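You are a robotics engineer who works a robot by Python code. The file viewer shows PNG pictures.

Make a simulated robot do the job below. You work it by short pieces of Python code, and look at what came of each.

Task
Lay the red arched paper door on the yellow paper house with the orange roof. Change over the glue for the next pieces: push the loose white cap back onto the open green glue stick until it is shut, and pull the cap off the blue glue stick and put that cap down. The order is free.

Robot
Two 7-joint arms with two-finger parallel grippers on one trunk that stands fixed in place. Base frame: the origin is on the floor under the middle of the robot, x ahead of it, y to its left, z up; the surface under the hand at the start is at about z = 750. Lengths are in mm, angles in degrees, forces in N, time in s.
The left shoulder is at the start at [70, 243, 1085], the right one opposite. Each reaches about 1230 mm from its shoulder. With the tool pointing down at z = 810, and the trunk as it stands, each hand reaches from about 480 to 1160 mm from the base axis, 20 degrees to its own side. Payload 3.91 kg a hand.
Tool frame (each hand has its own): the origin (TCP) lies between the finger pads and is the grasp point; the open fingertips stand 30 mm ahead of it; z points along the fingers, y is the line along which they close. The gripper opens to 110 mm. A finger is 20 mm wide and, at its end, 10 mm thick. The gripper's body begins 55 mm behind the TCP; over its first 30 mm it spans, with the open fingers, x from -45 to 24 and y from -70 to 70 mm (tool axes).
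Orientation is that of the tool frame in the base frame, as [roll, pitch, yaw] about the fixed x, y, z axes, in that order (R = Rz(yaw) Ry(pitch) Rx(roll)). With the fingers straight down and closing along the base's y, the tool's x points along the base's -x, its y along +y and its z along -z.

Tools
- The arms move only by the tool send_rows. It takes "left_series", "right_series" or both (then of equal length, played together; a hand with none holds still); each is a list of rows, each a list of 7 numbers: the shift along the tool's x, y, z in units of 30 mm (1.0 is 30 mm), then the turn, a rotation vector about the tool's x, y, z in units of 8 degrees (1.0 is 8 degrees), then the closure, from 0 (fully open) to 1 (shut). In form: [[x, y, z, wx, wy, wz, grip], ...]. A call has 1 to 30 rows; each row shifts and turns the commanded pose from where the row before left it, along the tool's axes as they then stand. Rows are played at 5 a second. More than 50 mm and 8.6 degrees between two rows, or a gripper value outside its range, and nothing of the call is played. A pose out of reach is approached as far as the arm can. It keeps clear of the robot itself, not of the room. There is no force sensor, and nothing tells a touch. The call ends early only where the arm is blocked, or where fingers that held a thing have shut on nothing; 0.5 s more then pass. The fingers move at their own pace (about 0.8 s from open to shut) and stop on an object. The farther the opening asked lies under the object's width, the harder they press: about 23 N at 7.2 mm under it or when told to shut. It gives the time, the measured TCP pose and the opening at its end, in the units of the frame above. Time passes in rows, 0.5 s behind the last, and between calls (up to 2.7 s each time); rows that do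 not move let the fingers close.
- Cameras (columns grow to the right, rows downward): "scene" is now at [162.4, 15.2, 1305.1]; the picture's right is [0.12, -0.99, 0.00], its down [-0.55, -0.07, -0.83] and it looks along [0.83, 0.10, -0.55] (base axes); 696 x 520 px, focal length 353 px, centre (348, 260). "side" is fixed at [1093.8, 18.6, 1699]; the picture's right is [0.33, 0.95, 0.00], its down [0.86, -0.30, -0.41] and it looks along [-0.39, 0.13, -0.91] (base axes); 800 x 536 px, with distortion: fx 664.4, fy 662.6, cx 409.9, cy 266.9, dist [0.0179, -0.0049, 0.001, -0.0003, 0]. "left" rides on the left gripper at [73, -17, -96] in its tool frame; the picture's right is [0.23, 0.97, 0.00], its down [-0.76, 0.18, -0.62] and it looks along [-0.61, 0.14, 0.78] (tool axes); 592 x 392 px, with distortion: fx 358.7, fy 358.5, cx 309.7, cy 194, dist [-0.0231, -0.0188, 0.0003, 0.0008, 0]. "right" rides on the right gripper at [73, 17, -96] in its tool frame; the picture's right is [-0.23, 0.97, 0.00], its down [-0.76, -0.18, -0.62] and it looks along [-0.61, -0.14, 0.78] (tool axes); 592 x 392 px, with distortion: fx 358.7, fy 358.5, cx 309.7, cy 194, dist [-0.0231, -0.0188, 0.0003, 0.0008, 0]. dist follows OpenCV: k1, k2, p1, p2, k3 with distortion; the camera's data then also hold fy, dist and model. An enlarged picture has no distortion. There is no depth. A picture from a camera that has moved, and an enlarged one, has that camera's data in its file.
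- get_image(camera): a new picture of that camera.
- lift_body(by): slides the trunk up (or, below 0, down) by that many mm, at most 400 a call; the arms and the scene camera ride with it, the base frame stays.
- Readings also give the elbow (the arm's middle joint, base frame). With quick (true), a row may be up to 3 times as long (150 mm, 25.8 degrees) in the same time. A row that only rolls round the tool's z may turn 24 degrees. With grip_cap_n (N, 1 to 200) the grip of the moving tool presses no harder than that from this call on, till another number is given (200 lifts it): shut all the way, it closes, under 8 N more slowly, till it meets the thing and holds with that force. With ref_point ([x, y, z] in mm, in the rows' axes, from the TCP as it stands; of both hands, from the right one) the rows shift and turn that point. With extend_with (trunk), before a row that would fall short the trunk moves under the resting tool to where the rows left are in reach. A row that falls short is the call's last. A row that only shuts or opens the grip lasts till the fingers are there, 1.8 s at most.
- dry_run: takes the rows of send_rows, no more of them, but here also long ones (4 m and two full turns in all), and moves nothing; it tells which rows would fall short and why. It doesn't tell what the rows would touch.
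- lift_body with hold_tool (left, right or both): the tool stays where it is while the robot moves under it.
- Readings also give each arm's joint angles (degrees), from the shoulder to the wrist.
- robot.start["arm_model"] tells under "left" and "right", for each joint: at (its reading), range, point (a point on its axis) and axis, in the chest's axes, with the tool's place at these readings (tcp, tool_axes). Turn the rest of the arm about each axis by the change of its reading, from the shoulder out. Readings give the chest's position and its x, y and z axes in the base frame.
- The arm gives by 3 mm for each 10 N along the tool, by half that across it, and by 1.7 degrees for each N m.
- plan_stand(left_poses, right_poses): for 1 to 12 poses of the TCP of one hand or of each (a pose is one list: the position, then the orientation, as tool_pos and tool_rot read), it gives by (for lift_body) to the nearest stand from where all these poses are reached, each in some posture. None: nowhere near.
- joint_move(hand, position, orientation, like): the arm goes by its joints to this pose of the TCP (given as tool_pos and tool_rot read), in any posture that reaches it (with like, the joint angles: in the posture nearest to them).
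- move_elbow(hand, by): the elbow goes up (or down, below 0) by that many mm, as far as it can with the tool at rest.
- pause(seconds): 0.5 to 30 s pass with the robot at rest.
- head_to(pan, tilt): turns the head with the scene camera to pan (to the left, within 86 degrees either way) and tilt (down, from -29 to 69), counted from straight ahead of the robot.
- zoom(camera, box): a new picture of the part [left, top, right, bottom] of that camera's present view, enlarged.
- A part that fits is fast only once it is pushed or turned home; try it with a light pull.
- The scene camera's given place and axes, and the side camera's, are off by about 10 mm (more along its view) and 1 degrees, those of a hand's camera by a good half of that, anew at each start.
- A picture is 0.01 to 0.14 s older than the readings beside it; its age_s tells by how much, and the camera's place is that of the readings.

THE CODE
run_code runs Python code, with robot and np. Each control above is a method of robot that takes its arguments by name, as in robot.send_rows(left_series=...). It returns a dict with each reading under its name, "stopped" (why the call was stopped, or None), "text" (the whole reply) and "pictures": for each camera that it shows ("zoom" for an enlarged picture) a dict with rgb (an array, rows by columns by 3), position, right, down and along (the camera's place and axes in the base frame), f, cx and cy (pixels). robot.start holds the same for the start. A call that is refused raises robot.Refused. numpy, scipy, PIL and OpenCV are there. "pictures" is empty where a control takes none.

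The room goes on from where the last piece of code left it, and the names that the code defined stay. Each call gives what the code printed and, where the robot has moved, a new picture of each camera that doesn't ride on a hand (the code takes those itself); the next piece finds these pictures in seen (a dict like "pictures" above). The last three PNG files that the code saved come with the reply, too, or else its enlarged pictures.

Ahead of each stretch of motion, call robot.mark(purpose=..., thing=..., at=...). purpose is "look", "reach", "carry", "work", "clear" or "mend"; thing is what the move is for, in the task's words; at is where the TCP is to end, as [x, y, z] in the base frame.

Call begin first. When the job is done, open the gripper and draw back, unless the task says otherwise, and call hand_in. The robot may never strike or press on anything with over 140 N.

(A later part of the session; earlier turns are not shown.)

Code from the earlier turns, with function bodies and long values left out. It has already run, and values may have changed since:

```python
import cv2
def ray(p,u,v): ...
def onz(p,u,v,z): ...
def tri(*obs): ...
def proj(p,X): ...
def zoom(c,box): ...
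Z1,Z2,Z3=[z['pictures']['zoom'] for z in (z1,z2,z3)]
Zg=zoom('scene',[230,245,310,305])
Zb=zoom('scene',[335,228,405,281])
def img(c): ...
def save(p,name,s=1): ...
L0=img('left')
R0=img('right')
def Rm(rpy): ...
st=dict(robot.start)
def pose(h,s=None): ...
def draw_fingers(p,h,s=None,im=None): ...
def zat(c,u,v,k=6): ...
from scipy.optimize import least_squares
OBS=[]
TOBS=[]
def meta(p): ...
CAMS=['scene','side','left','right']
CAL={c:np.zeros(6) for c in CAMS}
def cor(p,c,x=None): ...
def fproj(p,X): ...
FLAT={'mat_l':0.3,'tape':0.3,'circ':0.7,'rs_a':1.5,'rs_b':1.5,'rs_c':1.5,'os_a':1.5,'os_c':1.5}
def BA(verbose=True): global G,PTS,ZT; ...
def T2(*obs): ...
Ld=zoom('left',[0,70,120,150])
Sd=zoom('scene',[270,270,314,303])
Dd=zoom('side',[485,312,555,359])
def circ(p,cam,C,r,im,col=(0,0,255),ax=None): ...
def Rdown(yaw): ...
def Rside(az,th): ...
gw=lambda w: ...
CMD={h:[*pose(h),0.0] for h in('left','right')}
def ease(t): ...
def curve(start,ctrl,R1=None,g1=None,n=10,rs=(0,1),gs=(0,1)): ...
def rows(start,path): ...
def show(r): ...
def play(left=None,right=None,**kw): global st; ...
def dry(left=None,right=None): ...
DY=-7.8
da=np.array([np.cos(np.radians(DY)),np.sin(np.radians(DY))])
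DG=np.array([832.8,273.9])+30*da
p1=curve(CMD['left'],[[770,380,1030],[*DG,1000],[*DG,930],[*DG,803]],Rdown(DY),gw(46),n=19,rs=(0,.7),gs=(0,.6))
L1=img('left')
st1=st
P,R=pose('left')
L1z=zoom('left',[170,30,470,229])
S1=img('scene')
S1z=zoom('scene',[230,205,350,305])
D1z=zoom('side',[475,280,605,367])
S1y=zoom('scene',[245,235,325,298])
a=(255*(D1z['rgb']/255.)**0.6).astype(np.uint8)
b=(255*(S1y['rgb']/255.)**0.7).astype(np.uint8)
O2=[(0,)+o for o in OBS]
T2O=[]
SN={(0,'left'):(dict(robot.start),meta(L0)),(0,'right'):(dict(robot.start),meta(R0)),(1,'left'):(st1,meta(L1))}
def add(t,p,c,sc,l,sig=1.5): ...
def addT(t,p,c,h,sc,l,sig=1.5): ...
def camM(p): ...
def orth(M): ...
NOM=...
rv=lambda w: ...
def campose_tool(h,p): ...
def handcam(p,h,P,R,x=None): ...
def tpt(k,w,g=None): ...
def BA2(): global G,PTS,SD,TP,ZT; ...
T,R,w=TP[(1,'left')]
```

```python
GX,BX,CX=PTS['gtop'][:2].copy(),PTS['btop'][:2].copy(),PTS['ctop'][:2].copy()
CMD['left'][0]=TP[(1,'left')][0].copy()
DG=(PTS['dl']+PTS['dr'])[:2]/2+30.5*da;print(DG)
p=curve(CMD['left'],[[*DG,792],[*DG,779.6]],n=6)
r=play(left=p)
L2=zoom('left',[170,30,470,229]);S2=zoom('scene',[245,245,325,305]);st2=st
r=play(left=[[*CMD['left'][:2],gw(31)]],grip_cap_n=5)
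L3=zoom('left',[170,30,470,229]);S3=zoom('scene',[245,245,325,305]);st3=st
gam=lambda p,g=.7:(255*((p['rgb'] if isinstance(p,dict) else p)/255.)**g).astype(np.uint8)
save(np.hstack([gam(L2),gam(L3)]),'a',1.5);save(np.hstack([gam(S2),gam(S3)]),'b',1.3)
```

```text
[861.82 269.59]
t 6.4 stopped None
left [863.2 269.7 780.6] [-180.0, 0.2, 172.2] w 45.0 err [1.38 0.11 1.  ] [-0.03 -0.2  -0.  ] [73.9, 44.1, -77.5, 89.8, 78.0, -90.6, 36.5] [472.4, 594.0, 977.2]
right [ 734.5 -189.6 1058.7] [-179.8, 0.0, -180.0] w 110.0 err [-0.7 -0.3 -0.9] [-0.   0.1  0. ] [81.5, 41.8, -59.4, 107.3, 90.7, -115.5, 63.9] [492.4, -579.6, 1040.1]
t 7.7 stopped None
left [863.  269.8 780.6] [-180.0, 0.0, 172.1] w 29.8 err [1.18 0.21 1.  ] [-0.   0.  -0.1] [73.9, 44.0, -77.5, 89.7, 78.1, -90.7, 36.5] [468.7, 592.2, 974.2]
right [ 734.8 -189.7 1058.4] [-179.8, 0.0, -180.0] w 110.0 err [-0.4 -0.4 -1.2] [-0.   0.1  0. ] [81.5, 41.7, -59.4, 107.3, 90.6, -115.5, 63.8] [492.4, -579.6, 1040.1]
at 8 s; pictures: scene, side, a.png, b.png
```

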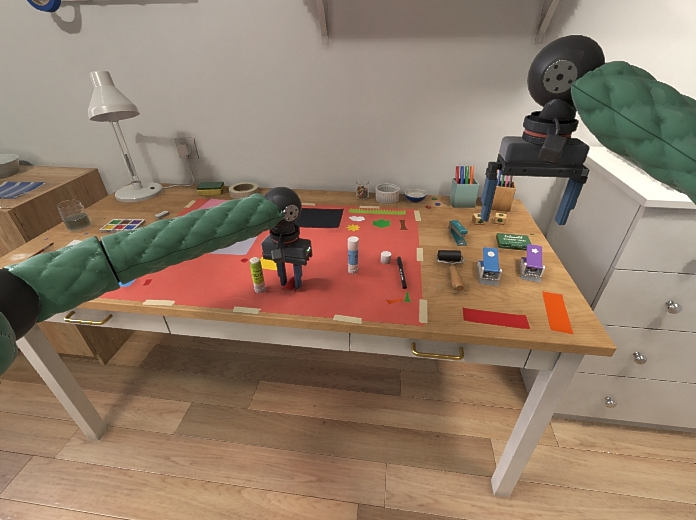

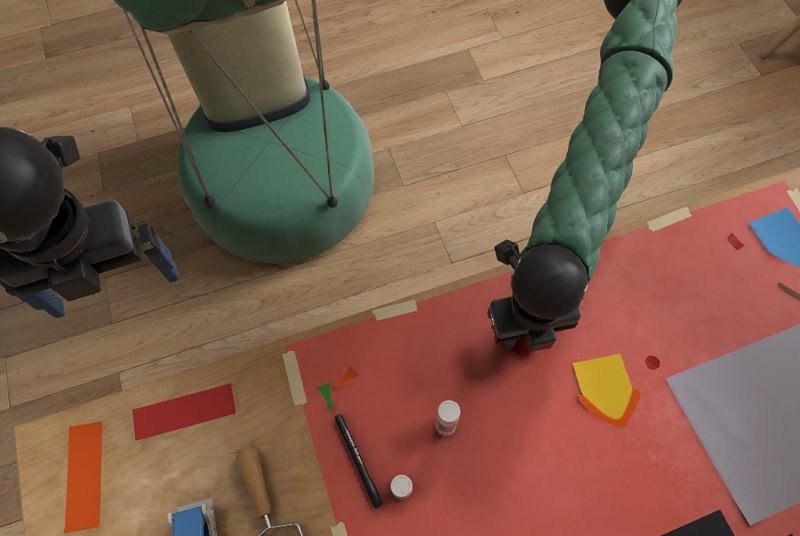

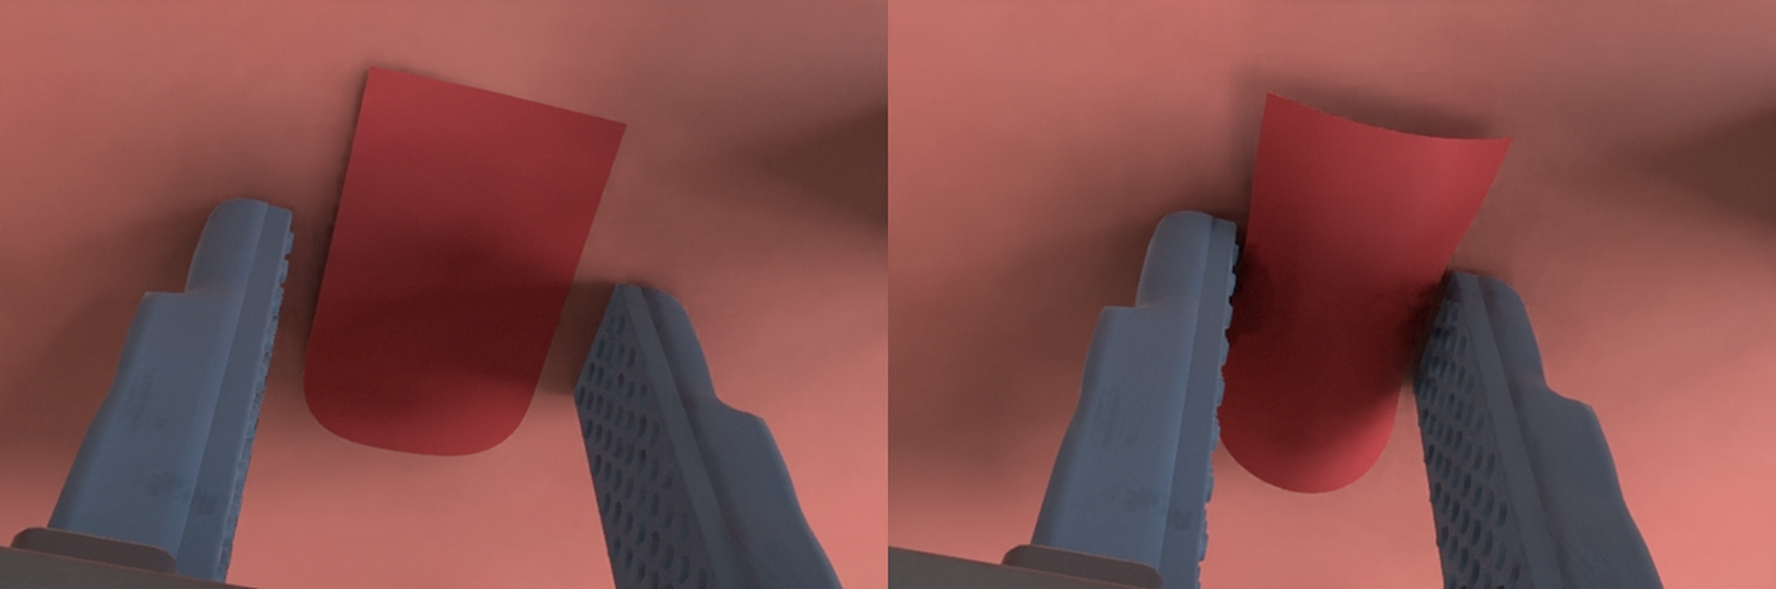

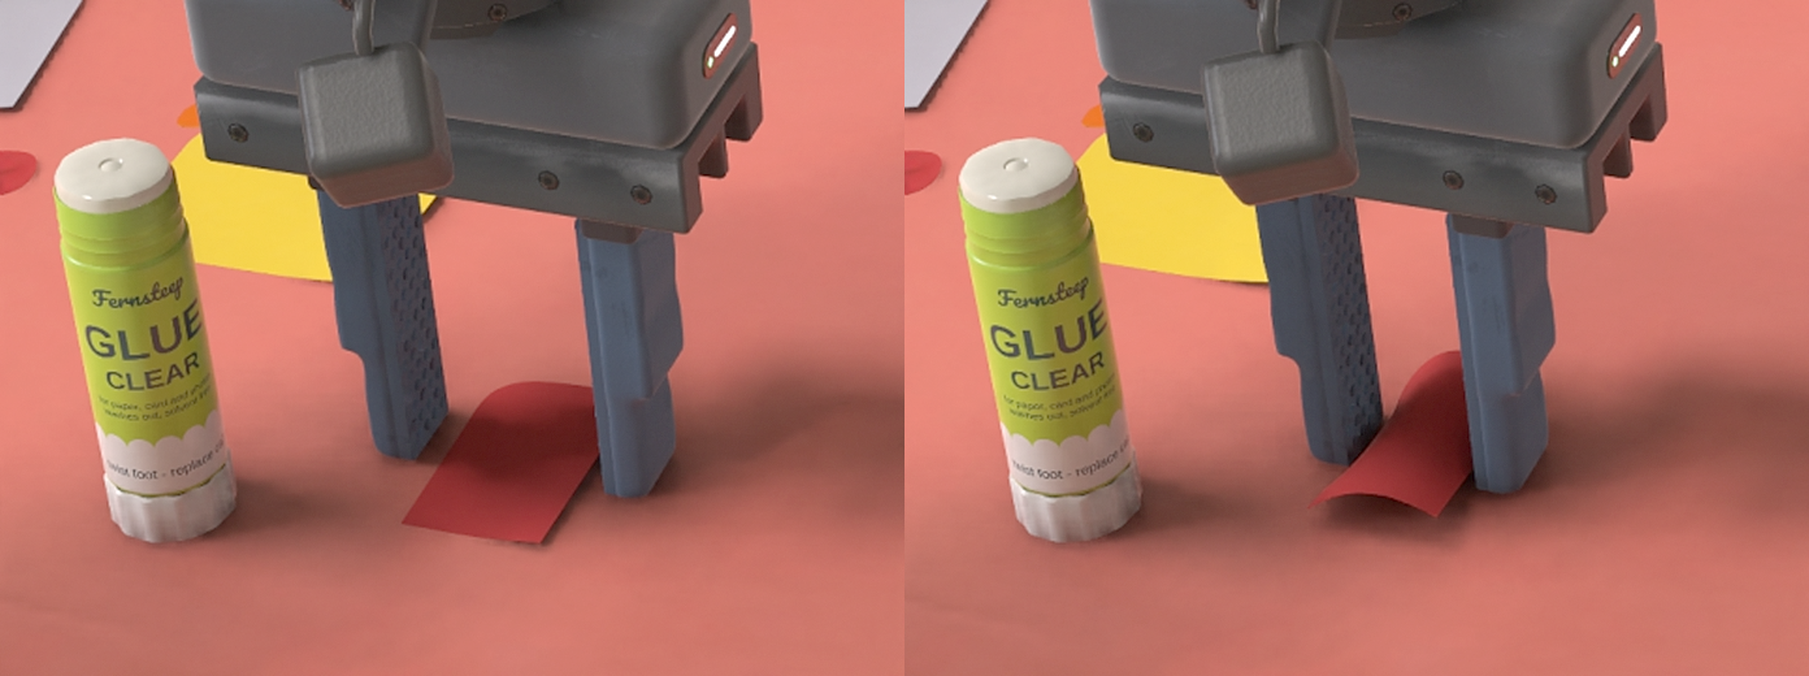

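```python
HG=(PTS['hl']+PTS['hr'])[:2]/2+34.5*da;print(HG)
robot.mark(purpose='carry',thing='red arched paper door',at=[*map(float,HG),782.0])
p=curve(CMD['left'],[[*DG,820],[875,270,845],[945,330,845],[*HG,835],[*HG,797]],n=13)
for q in p: print(q[0])
r=play(left=p)
L4=zoom('left',[150,0,490,225]);S4=zoom('scene',[235,225,315,285]);st4=st
save(gam(L4),'a',2);save(gam(S4),'b',2)
```

```text
[959.34 355.28]
[861.85 269.59 782.89]
[862.15 269.65 788.68]
[863.64 270.21 798.8 ]
[869.25 273.23 812.96]
[882.17 282.   826.22]
[900.15 296.1  834.09]
[919.3  312.78 836.5 ]
[936.7  329.42 833.97]
[949.88 343.39 826.59]
[956.86 351.77 815.63]
[958.91 354.61 806.04]
[959.29 355.2  800.29]
[959.34 355.28 797.  ]
t 10.6 stopped None
left [960.5 356.  796.5] [-179.9, -0.1, 172.1] w 29.5 err [ 1.16  0.72 -0.5 ] [-0.09  0.11 -0.1 ] [77.3, 40.5, -77.3, 70.9, 79.2, -90.5, 21.3] [497.9, 567.0, 993.4]
right [ 734.6 -189.3 1058.5] [-179.8, 0.0, -180.0] w 110.0 err [-0.6  0.  -1.1] [-0.   0.1  0. ] [81.5, 41.8, -59.3, 107.4, 90.7, -115.6, 64.0] [492.4, -579.6, 1040.1]
at 11 s; pictures: scene, side, a.png, b.png
```

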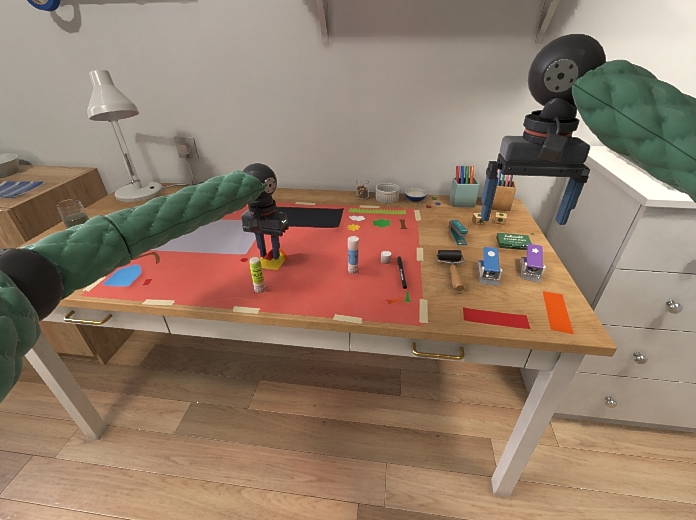

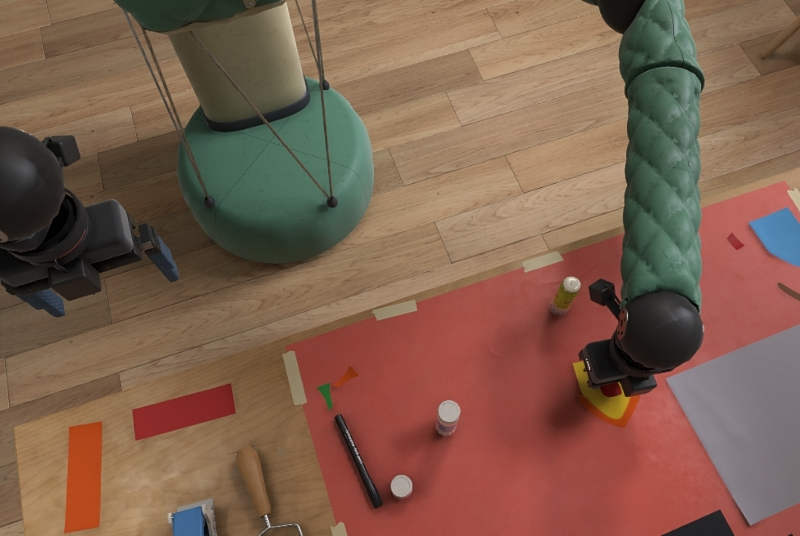

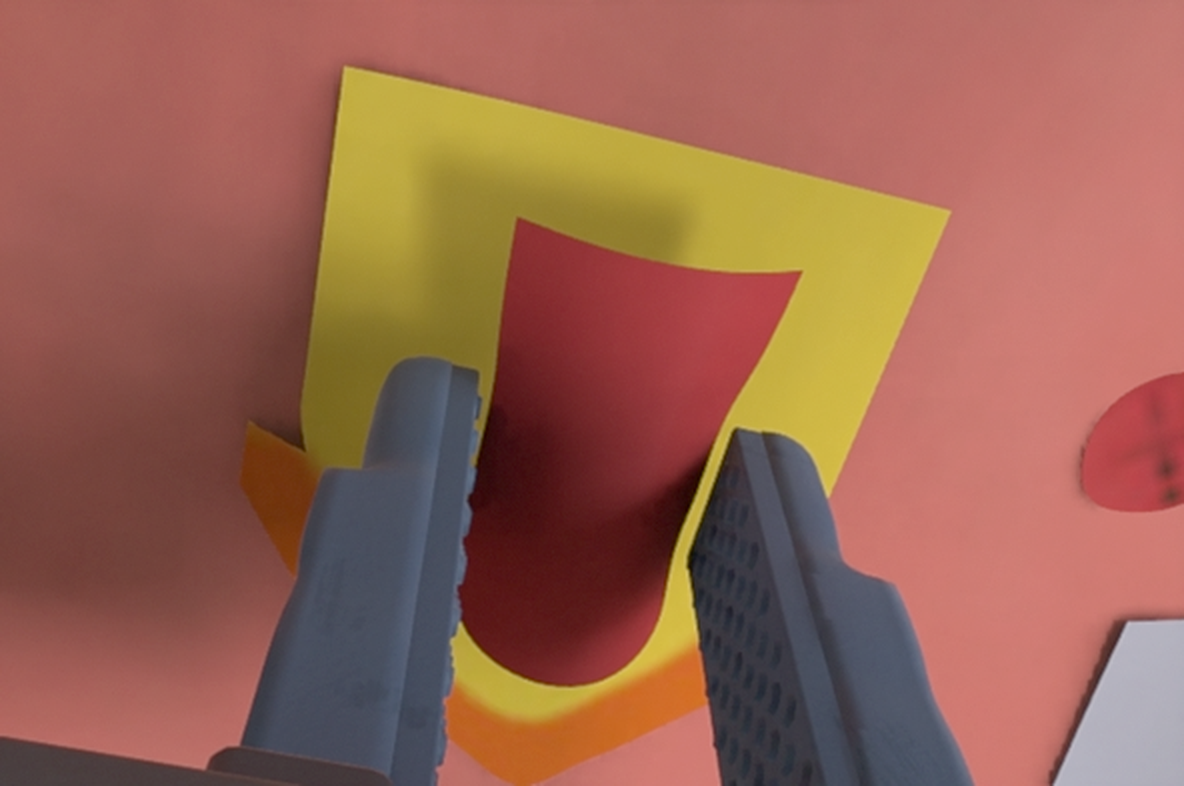

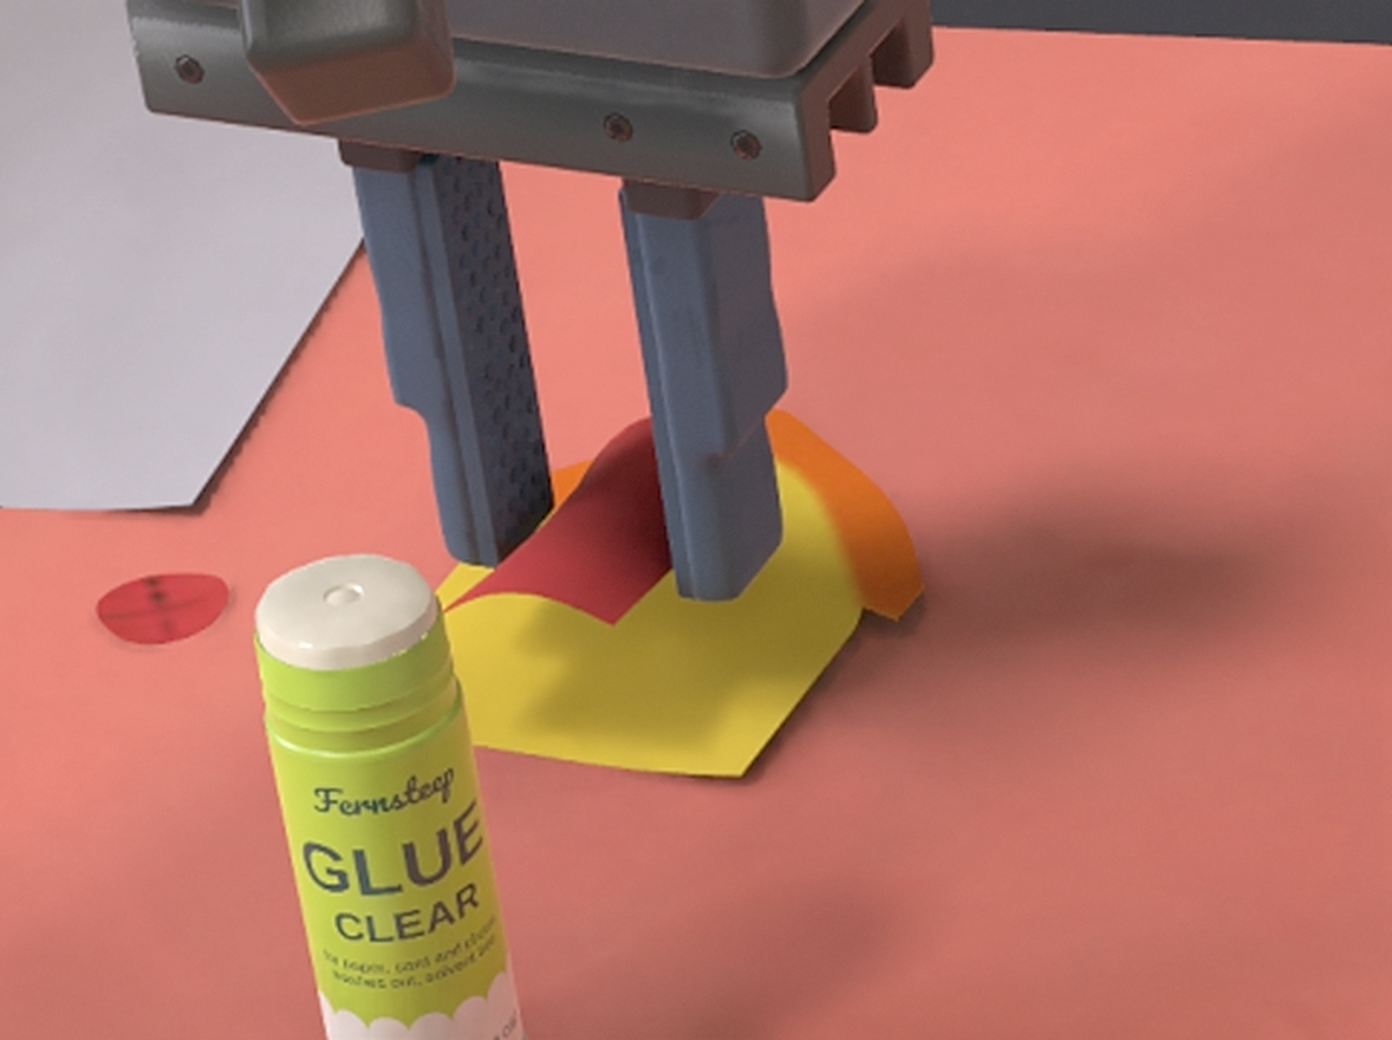

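```python
def locate(h,s,obs,tobs,free={}):
    """obs:(pic,cam,u,v,name,sig) known world pts; tobs:(pic,cam,u,v,kind,sig); returns true tool pose and cam function"""
    P0,R0_=pose(h,s);w=s[h+'_width']
    def mk(x):
        T,R=P0+x[:3],rv(x[3:6])@R0_
        def cam(p,c): return cor(p,c) if c=='side' else cor(p,c,CAL[c]+x[6:12]) if c=='scene' else handcam(p,c,T,R)
        return T,R,cam
    def res(x):
        T,R,cam=mk(x);r=[]
        for p,c,u,v,n,sg in obs: r.append((fproj(cam(p,c),PTS[n])-[u,v])/sg)
        for p,c,u,v,k,sg in tobs: r.append((fproj(cam(p,c),T+R@tpt(k,w))-[u,v])/sg)
        r.append(x/[1,1,1,.1,.1,.1,.2,.2,.2,.02,.02,.02]);return np.concatenate(r)
    o=least_squares(res,np.zeros(12));print('res',o.fun[:-12],'dx',o.x)
    return mk(o.x)
def ob(p,c,sc,l,sig=1.5): return [(p,c,u/sc,v/sc,n,sig) for n,u,v in l]
T,R,cam=locate('left',st4,ob(L4,'left',2,[('hr',344,66),('hl',951,211),('grey',1126,621),('circ',1164,469)])+ob(S4,'scene',2,[('hr',741,775),('gtop',343,595),('grey',192,503),('circ',155,596)]),ob(S4,'scene',2,[(('b',1,1),188,68),(('a',1,-1),618,127),(('b',1,-1),746,144)]))
print(T,T-CMD['left'][0])
for a,b in[((803,270),(441,612)),((517,217),(613,625))]:
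    X,e=tri((cam(L4,'left'),a[0]/2,a[1]/2),(cam(S4,'scene'),b[0]/2,b[1]/2));d=X[:2]-(PTS['hl']+PTS['hr'])[:2]/2
    print(X,e,R.T@(X-T),'house frame',d@da,np.cross(da,d))
```

```text
res [ 0.08 -0.16 -0.44  0.85  0.22 -0.41  0.67 -0.84 -0.08 -0.06 -0.38 -0.56
  0.12  0.38  0.96  0.14 -0.04  0.43 -0.36 -0.16 -0.43 -0.14] dx [-0.47 -0.78 -0.41  0.03  0.02  0.04 -0.03 -0.01 -0.   -0.   -0.   -0.  ]
[960.03 355.22 796.09] [ 0.69 -0.06 -0.91]
[931.43 374.37 771.46] [0.5, 0.5] [30.9  15.08 24.68] house frame 4.255392599954991 15.118299398037788
[927.77 344.24 773.91] [0.0, 0.0] [ 30.41 -15.27  22.27] house frame 4.717562156316136 -15.228293335576593
at 11 s; pictures: none, as the robot has not moved
```

```python
CMD['left'][0]=T.copy()
HG=T[:2]-1.0*da
p=curve(CMD['left'],[[*HG,781.2]],n=4)
p+=curve(p[-1],[p[-1][0]],g1=gw(46),n=2)
r=play(left=p)
L5=zoom('left',[150,0,490,225]);S5=zoom('scene',[235,225,315,285]);st5=st
save(gam(L5),'a',2);save(gam(S5),'b',2)
```

```text
t 12.1 stopped None
left [959.5 353.5 782.1] [-179.9, -0.2, 172.0] w 45.6 err [ 0.46 -1.86  0.9 ] [-0.07  0.21 -0.2 ] [76.4, 40.4, -77.3, 70.6, 78.9, -89.7, 21.2] [496.5, 564.4, 989.9]
right [ 734.5 -189.3 1058.5] [-179.8, 0.0, -180.0] w 110.0 err [-0.7  0.  -1.1] [-0.   0.1  0. ] [81.5, 41.8, -59.3, 107.4, 90.7, -115.6, 64.0] [492.4, -579.6, 1040.1]
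at 12 s; pictures: scene, side, a.png, b.png
```

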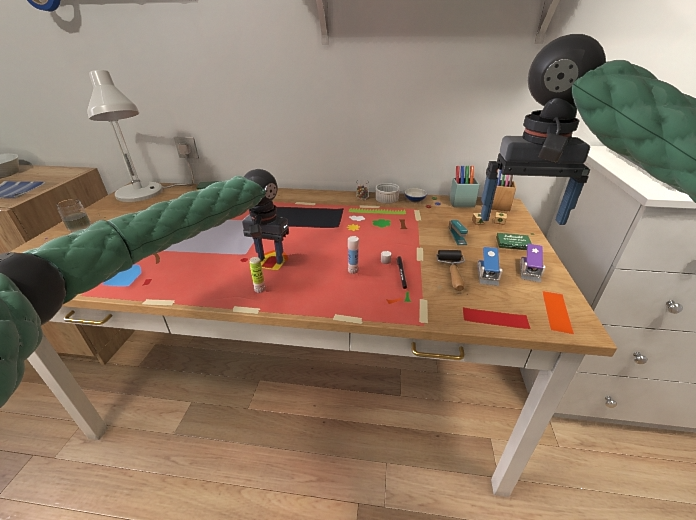

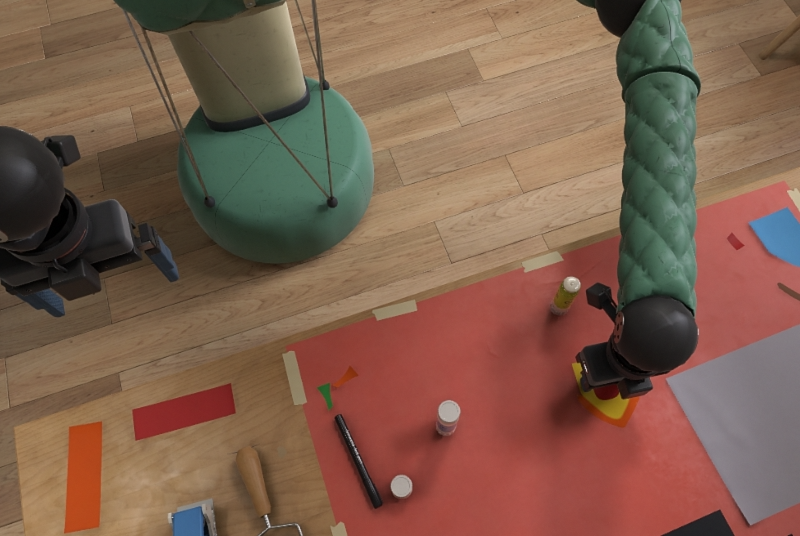

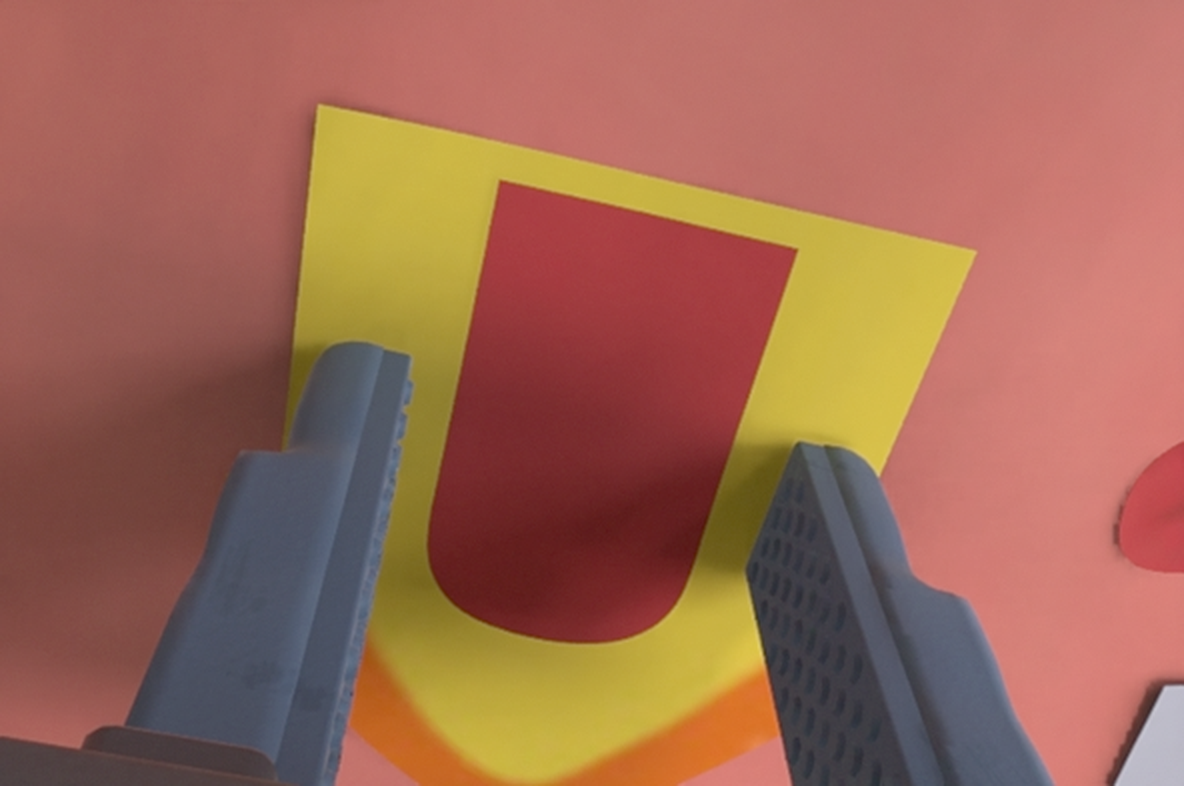

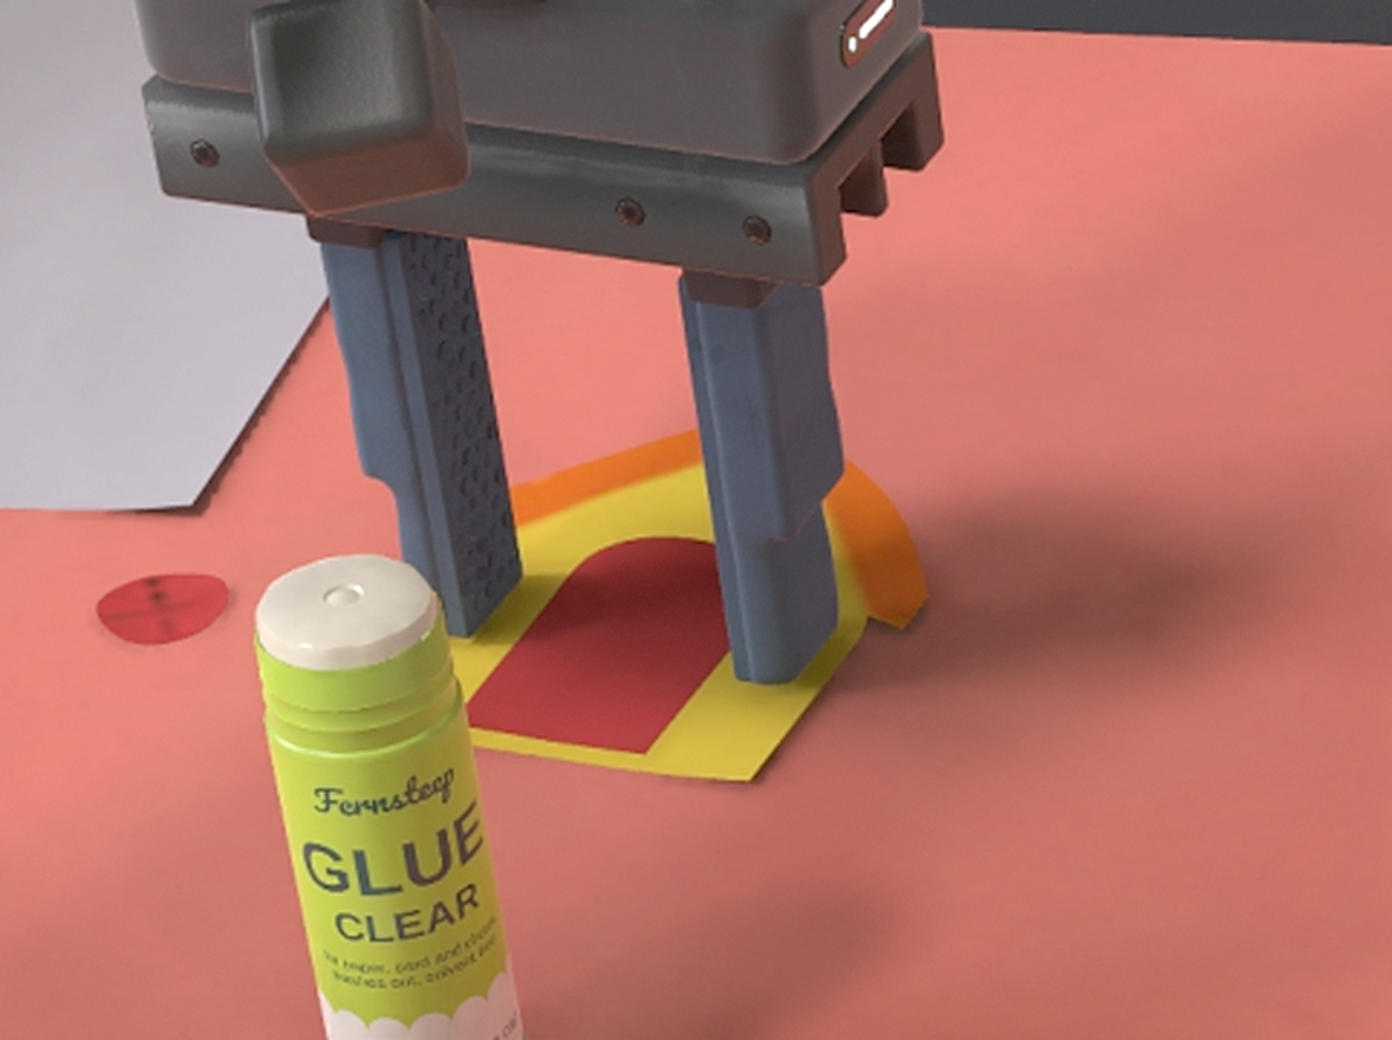

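```python
from scipy.spatial import cKDTree
def box(a,b,s=4):
    g=np.stack(np.meshgrid(*[np.linspace(a[i],b[i],max(2,int(abs(b[i]-a[i])/s)+1)) for i in range(3)],indexing='ij'),-1)
    m=np.ones(g.shape[:3],bool);m[1:-1,1:-1,1:-1]=False;return g[m]
def sph(c,r,n=600):
    i=np.arange(n)+.5;z=1-2*i/n;t=i*2.39996;return np.array(c)+r*np.stack([np.sqrt(1-z*z)*np.cos(t),np.sqrt(1-z*z)*np.sin(t),z],1)
def cyl(c,r,z0,z1):
    t=np.linspace(0,6.28,40);return np.array([[c[0]+r*np.cos(a),c[1]+r*np.sin(a),z] for a in t for z in np.linspace(z0,z1,max(2,int(abs(z1-z0)/4)))])
def parts(h,P,R,w):
    s=-1 if h=='left' else 1;w=w/2
    d={'fing':np.vstack([box([-10,k*w,8],[10,k*(w+10),30]) for k in(1,-1)]+[box([-10,k*w,-70],[10,k*(w+15),8]) for k in(1,-1)]),
     'body':box([-25,-55,-100],[25,55,-55]),'motor':box([-45,-19,-97],[-23,19,-55]),'wrist':np.vstack([cyl([0,0],39,-150,-100),sph([0,0,-190],50)]),'cam':sph([82,s*19,-107],25)}
    return {k:P+v@R.T for k,v in d.items()}
def mind(A,B):
    o=[(cKDTree(a).query(b)[0].min(),ka,kb) for ka,a in A.items() for kb,b in B.items()];o.sort();return [(round(a),b,c) for a,b,c in o[:3]]
c=cor(Z3,'side');pa,pb=onz(c,103,138,755),onz(c,260,485,755);print('pen',pa,pb,onz(c,277,472,755),onz(c,248,400,755))
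env={'cap':cyl(CX,14.5,750,777),'pen':np.vstack([sph(pa+(pb-pa)*t,7,60) for t in np.linspace(0,1,30)])}
def hold(az,th,z=797,dep=15):
    R=Rside(az,th);return np.array([*BX,z])-R[:,2]*dep,R
for az in(30,45,60,75,90):
  for th in(30,35):
    P,R=hold(az,th);A=parts('right',P,R,28)
    print(az,th,'low',round(min(v[:,2].min() for v in A.values())-750),mind(A,env)[0])
    for yaw in(-8,-35,-60,-80): print('    ',yaw,mind(A,parts('left',np.array([*BX,860]),Rdown(yaw),46)))
```

```text
pen [880.03 -17.71 755.  ] [1012.04   -1.42  755.  ] [1009.98    5.44  755.  ] [984.1    3.45 755.  ]
30 30 low 12 (62, 'fing', 'cap')
     -8 [(5, 'fing', 'fing'), (8, 'motor', 'fing'), (17, 'body', 'fing')]
     -35 [(2, 'motor', 'fing'), (4, 'fing', 'fing'), (10, 'body', 'fing')]
     -60 [(2, 'motor', 'fing'), (5, 'fing', 'fing'), (10, 'body', 'fing')]
     -80 [(2, 'motor', 'fing'), (4, 'fing', 'fing'), (9, 'body', 'fing')]
30 35 low 25 (62, 'fing', 'cap')
     -8 [(2, 'fing', 'fing'), (4, 'motor', 'fing'), (12, 'body', 'fing')]
     -35 [(1, 'motor', 'fing'), (2, 'fing', 'fing'), (5, 'body', 'fing')]
     -60 [(2, 'motor', 'fing'), (4, 'fing', 'fing'), (5, 'body', 'fing')]
     -80 [(0, 'motor', 'fing'), (1, 'fing', 'fing'), (4, 'body', 'fing')]
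45 30 low 12 (47, 'cam', 'pen')
     -8 [(2, 'motor', 'fing'), (3, 'fing', 'fing'), (12, 'body', 'fing')]
     -35 [(2, 'motor', 'fing'), (4, 'fing', 'fing'), (9, 'body', 'fing')]
     -60 [(2, 'motor', 'fing'), (4, 'fing', 'fing'), (9, 'body', 'fing')]
     -80 [(2, 'motor', 'fing'), (4, 'fing', 'fing'), (11, 'body', 'fing')]
45 35 low 25 (53, 'cam', 'pen')
     -8 [(1, 'fing', 'fing'), (1, 'motor', 'fing'), (7, 'body', 'fing')]
     -35 [(2, 'motor', 'fing'), (2, 'fing', 'fing'), (4, 'body', 'fing')]
     -60 [(1, 'fing', 'fing'), (1, 'motor', 'fing'), (4, 'body', 'fing')]
     -80 [(0, 'fing', 'fing'), (2, 'motor', 'fing'), (6, 'body', 'fing')]
60 30 low 12 (14, 'cam', 'pen')
     -8 [(2, 'motor', 'fing'), (4, 'fing', 'fing'), (9, 'body', 'fing')]
     -35 [(2, 'motor', 'fing'), (3, 'fing', 'fing'), (10, 'body', 'fing')]
     -60 [(2, 'motor', 'fing'), (4, 'fing', 'fing'), (10, 'body', 'fing')]
     -80 [(4, 'fing', 'fing'), (7, 'motor', 'fing'), (16, 'body', 'fing')]
60 35 low 25 (24, 'cam', 'pen')
     -8 [(1, 'fing', 'fing'), (1, 'motor', 'fing'), (4, 'body', 'fing')]
     -35 [(1, 'motor', 'fing'), (2, 'fing', 'fing'), (5, 'body', 'fing')]
     -60 [(1, 'fing', 'fing'), (1, 'motor', 'fing'), (5, 'body', 'fing')]
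     -80 [(1, 'fing', 'fing'), (3, 'motor', 'fing'), (11, 'body', 'fing')]
75 30 low 12 (1, 'cam', 'pen')
     -8 [(2, 'motor', 'fing'), (3, 'fing', 'fing'), (9, 'body', 'fing')]
     -35 [(2, 'motor', 'fing'), (4, 'fing', 'fing'), (9, 'body', 'fing')]
     -60 [(4, 'fing', 'fing'), (5, 'motor', 'fing'), (14, 'body', 'fing')]
     -80 [(7, 'fing', 'fing'), (17, 'motor', 'fing'), (23, 'body', 'fing')]
75 35 low 25 (13, 'cam', 'pen')
     -8 [(1, 'motor', 'fing'), (1, 'fing', 'fing'), (4, 'body', 'fing')]
     -35 [(0, 'motor', 'fing'), (1, 'fing', 'fing'), (4, 'body', 'fing')]
     -60 [(1, 'motor', 'fing'), (2, 'fing', 'fing'), (9, 'body', 'fing')]
     -80 [(5, 'fing', 'fing'), (11, 'motor', 'fing'), (18, 'body', 'fing')]
90 30 low 12 (4, 'cam', 'pen')
     -8 [(2, 'motor', 'fing'), (3, 'fing', 'fing'), (9, 'body', 'fing')]
     -35 [(2, 'motor', 'fing'), (4, 'fing', 'fing'), (11, 'body', 'fing')]
     -60 [(6, 'fing', 'fing'), (14, 'motor', 'fing'), (21, 'body', 'fing')]
     -80 [(11, 'fing', 'fing'), (24, 'motor', 'fing'), (32, 'body', 'fing')]
90 35 low 25 (16, 'cam', 'pen')
     -8 [(1, 'fing', 'fing'), (1, 'motor', 'fing'), (5, 'body', 'fing')]
     -35 [(0, 'fing', 'fing'), (2, 'motor', 'fing'), (6, 'body', 'fing')]
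     -60 [(3, 'fing', 'fing'), (8, 'motor', 'fing'), (15, 'body', 'fing')]
     -80 [(8, 'fing', 'fing'), (18, 'motor', 'fing'), (24, 'motor', 'motor')]
at 12 s; pictures: none, as the robot has not moved
```

```python
AZ,TH,LY=80,35,-95
PH,RH=hold(AZ,TH,796,16)
pre=PH-45*RH[:,2];print(PH,pre)
pl=curve(CMD['left'],[[*HG,850],[955,330,930],[*BX,960],[*BX,905]],Rdown(LY),gw(46),n=22,rs=(.15,1))
pr=curve(CMD['right'],[[820,-110,1010],pre-110*RH[:,2],pre],RH,gw(54),n=22,rs=(0,.95),gs=(.1,.7))
env['blue']=cyl(BX,14.5,750,851);env['green']=cyl(GX,14,750,843)
for a,b in zip(pl,pr):
    A=parts('left',a[0],a[1],110*(1-a[2]));B=parts('right',b[0],b[1],110*(1-b[2]))
    print(a[0],b[0],mind(A,B)[0],mind(A,env)[0],mind(B,env)[0])
A=parts('left',np.array([*BX,859]),Rdown(LY),46);B=parts('right',PH,RH,28);print(mind(A,B),mind(B,env))
r=dry(left=pl+[[np.array([*BX,859]),Rdown(LY),.6]],right=pr+[[PH,RH,.6]])
```

```text
[940.75 107.05 805.18] [934.34  70.75 830.99]
[959.04 355.34 784.34] [ 737.8  -186.87 1058.06] (473, 'wrist', 'fing') (31, 'cam', 'green') (314, 'fing', 'pen')
[959.02 355.24 788.44] [ 741.17 -183.71 1056.01] (468, 'wrist', 'fing') (34, 'cam', 'green') (311, 'fing', 'pen')
[958.98 354.95 794.36] [ 746.02 -179.17 1052.96] (463, 'wrist', 'fing') (40, 'cam', 'green') (307, 'fing', 'pen')
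[958.89 354.17 802.8 ] [ 752.91 -172.72 1048.43] (455, 'wrist', 'fing') (47, 'cam', 'green') (300, 'fing', 'pen')
[958.68 352.3  814.2 ] [ 762.17 -164.01 1041.99] (443, 'wrist', 'fing') (58, 'cam', 'green') (291, 'fing', 'pen')
[958.29 348.35 828.56] [ 773.91 -152.87 1033.25] (426, 'body', 'fing') (71, 'cam', 'green') (279, 'fing', 'pen')
[957.63 341.04 845.26] [ 787.98 -139.35 1022.  ] (401, 'body', 'fing') (87, 'cam', 'green') (264, 'fing', 'pen')
[956.66 329.28 863.  ] [ 803.97 -123.65 1008.21] (370, 'body', 'fing') (97, 'fing', 'green') (245, 'fing', 'pen')
[955.39 312.78 880.19] [ 821.29 -106.1   992.07] (334, 'body', 'fing') (99, 'fing', 'green') (225, 'fing', 'pen')
[953.9  292.22 895.53] [839.21 -87.13 974.01] (291, 'body', 'fing') (108, 'fing', 'green') (198, 'fing', 'pen')
[952.29 268.86 908.27] [856.92 -67.24 954.69] (247, 'body', 'fing') (106, 'fing', 'blue') (169, 'fing', 'pen')
[950.64 244.13 918.09] [873.66 -47.   934.87] (206, 'body', 'fing') (88, 'fing', 'blue') (144, 'fing', 'pen')
[949.05 219.41 924.97] [888.72 -26.97 915.41] (174, 'body', 'fing') (74, 'fing', 'blue') (121, 'fing', 'pen')
[947.57 195.92 929.01] [901.59  -7.77 897.13] (144, 'fing', 'fing') (63, 'fing', 'blue') (97, 'fing', 'blue')
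[946.27 174.68 930.44] [911.98  10.   880.73] (112, 'fing', 'fing') (56, 'fing', 'blue') (74, 'fing', 'blue')
[945.17 156.5  929.53] [919.86  25.78 866.74] (88, 'fing', 'fing') (50, 'fing', 'blue') (56, 'fing', 'blue')
[944.3  141.92 926.62] [925.46  39.14 855.41] (73, 'fing', 'fing') (46, 'fing', 'blue') (43, 'fing', 'blue')
[943.68 131.29 922.19] [929.18  49.83 846.74] (64, 'fing', 'fing') (42, 'fing', 'blue') (34, 'fing', 'blue')
[943.29 124.66 916.96] [931.51  57.88 840.48] (58, 'fing', 'fing') (37, 'fing', 'blue') (27, 'fing', 'blue')
[943.1  121.42 912.04] [932.91  63.62 836.17] (53, 'fing', 'fing') (32, 'fing', 'blue') (23, 'fing', 'blue')
[943.04 120.23 908.13] [933.76  67.64 833.22] (50, 'fing', 'fing') (28, 'fing', 'blue') (21, 'fing', 'blue')
[943.02 119.96 905.  ] [934.34  70.75 830.99] (47, 'fing', 'fing') (25, 'fing', 'blue') (19, 'fing', 'blue')
[(10, 'fing', 'fing'), (21, 'fing', 'motor'), (25, 'motor', 'motor')] [(0, 'fing', 'blue'), (13, 'cam', 'pen'), (28, 'motor', 'blue')]
left_series 23 max step 46.0 8.371344799530256
right_series 23 max step 44.99999999999996 8.118334633764222
every row is in reach
at 12 s; pictures: scene, side
```

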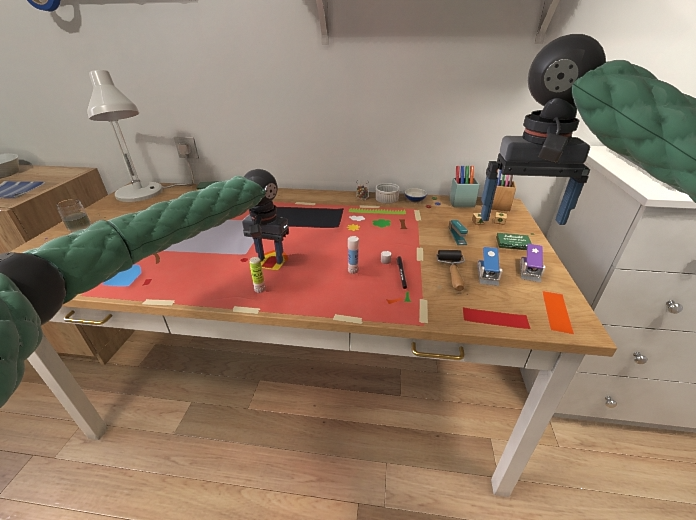

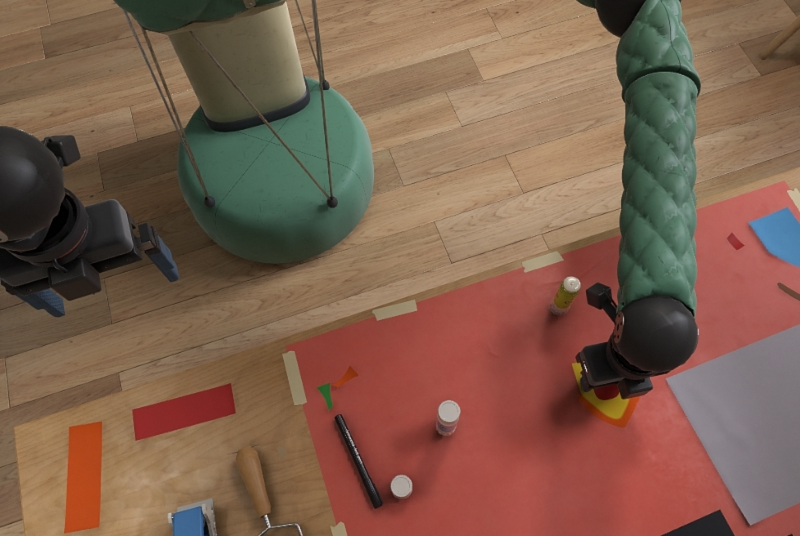

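```python
robot.mark(purpose='reach',thing='blue glue stick (right hand) and its cap (left hand)',at=[*map(float,BX),859.0])
r=play(left=pl,right=pr,grip_cap_n=200);st6=st
L6=zoom('left',[150,0,490,225]);R6=zoom('right',[100,0,520,278]);S6=zoom('scene',[310,205,430,295])
save(gam(L6),'a',2);save(gam(R6),'b',2);save(gam(S6),'c',2)
```

```text
t 17.6 stopped None
left [943.7 119.9 905.6] [-180.0, -0.2, 85.2] w 45.6 err [ 0.68 -0.06  0.6 ] [ 0.2  -0.02  0.2 ] [85.1, 27.2, -79.3, 75.3, 82.9, -96.8, -47.6] [566.3, 459.6, 1047.9]
right [933.4  70.4 832.2] [180.0, 55.1, -99.9] w 52.8 err [-0.94 -0.35  1.21] [ 0.1  -0.02  0.1 ] [63.5, 22.9, -61.5, 78.9, 94.9, -55.1, -40.9] [532.7, -423.1, 874.5]
at 18 s; pictures: scene, side, a.png, b.png, c.png
```

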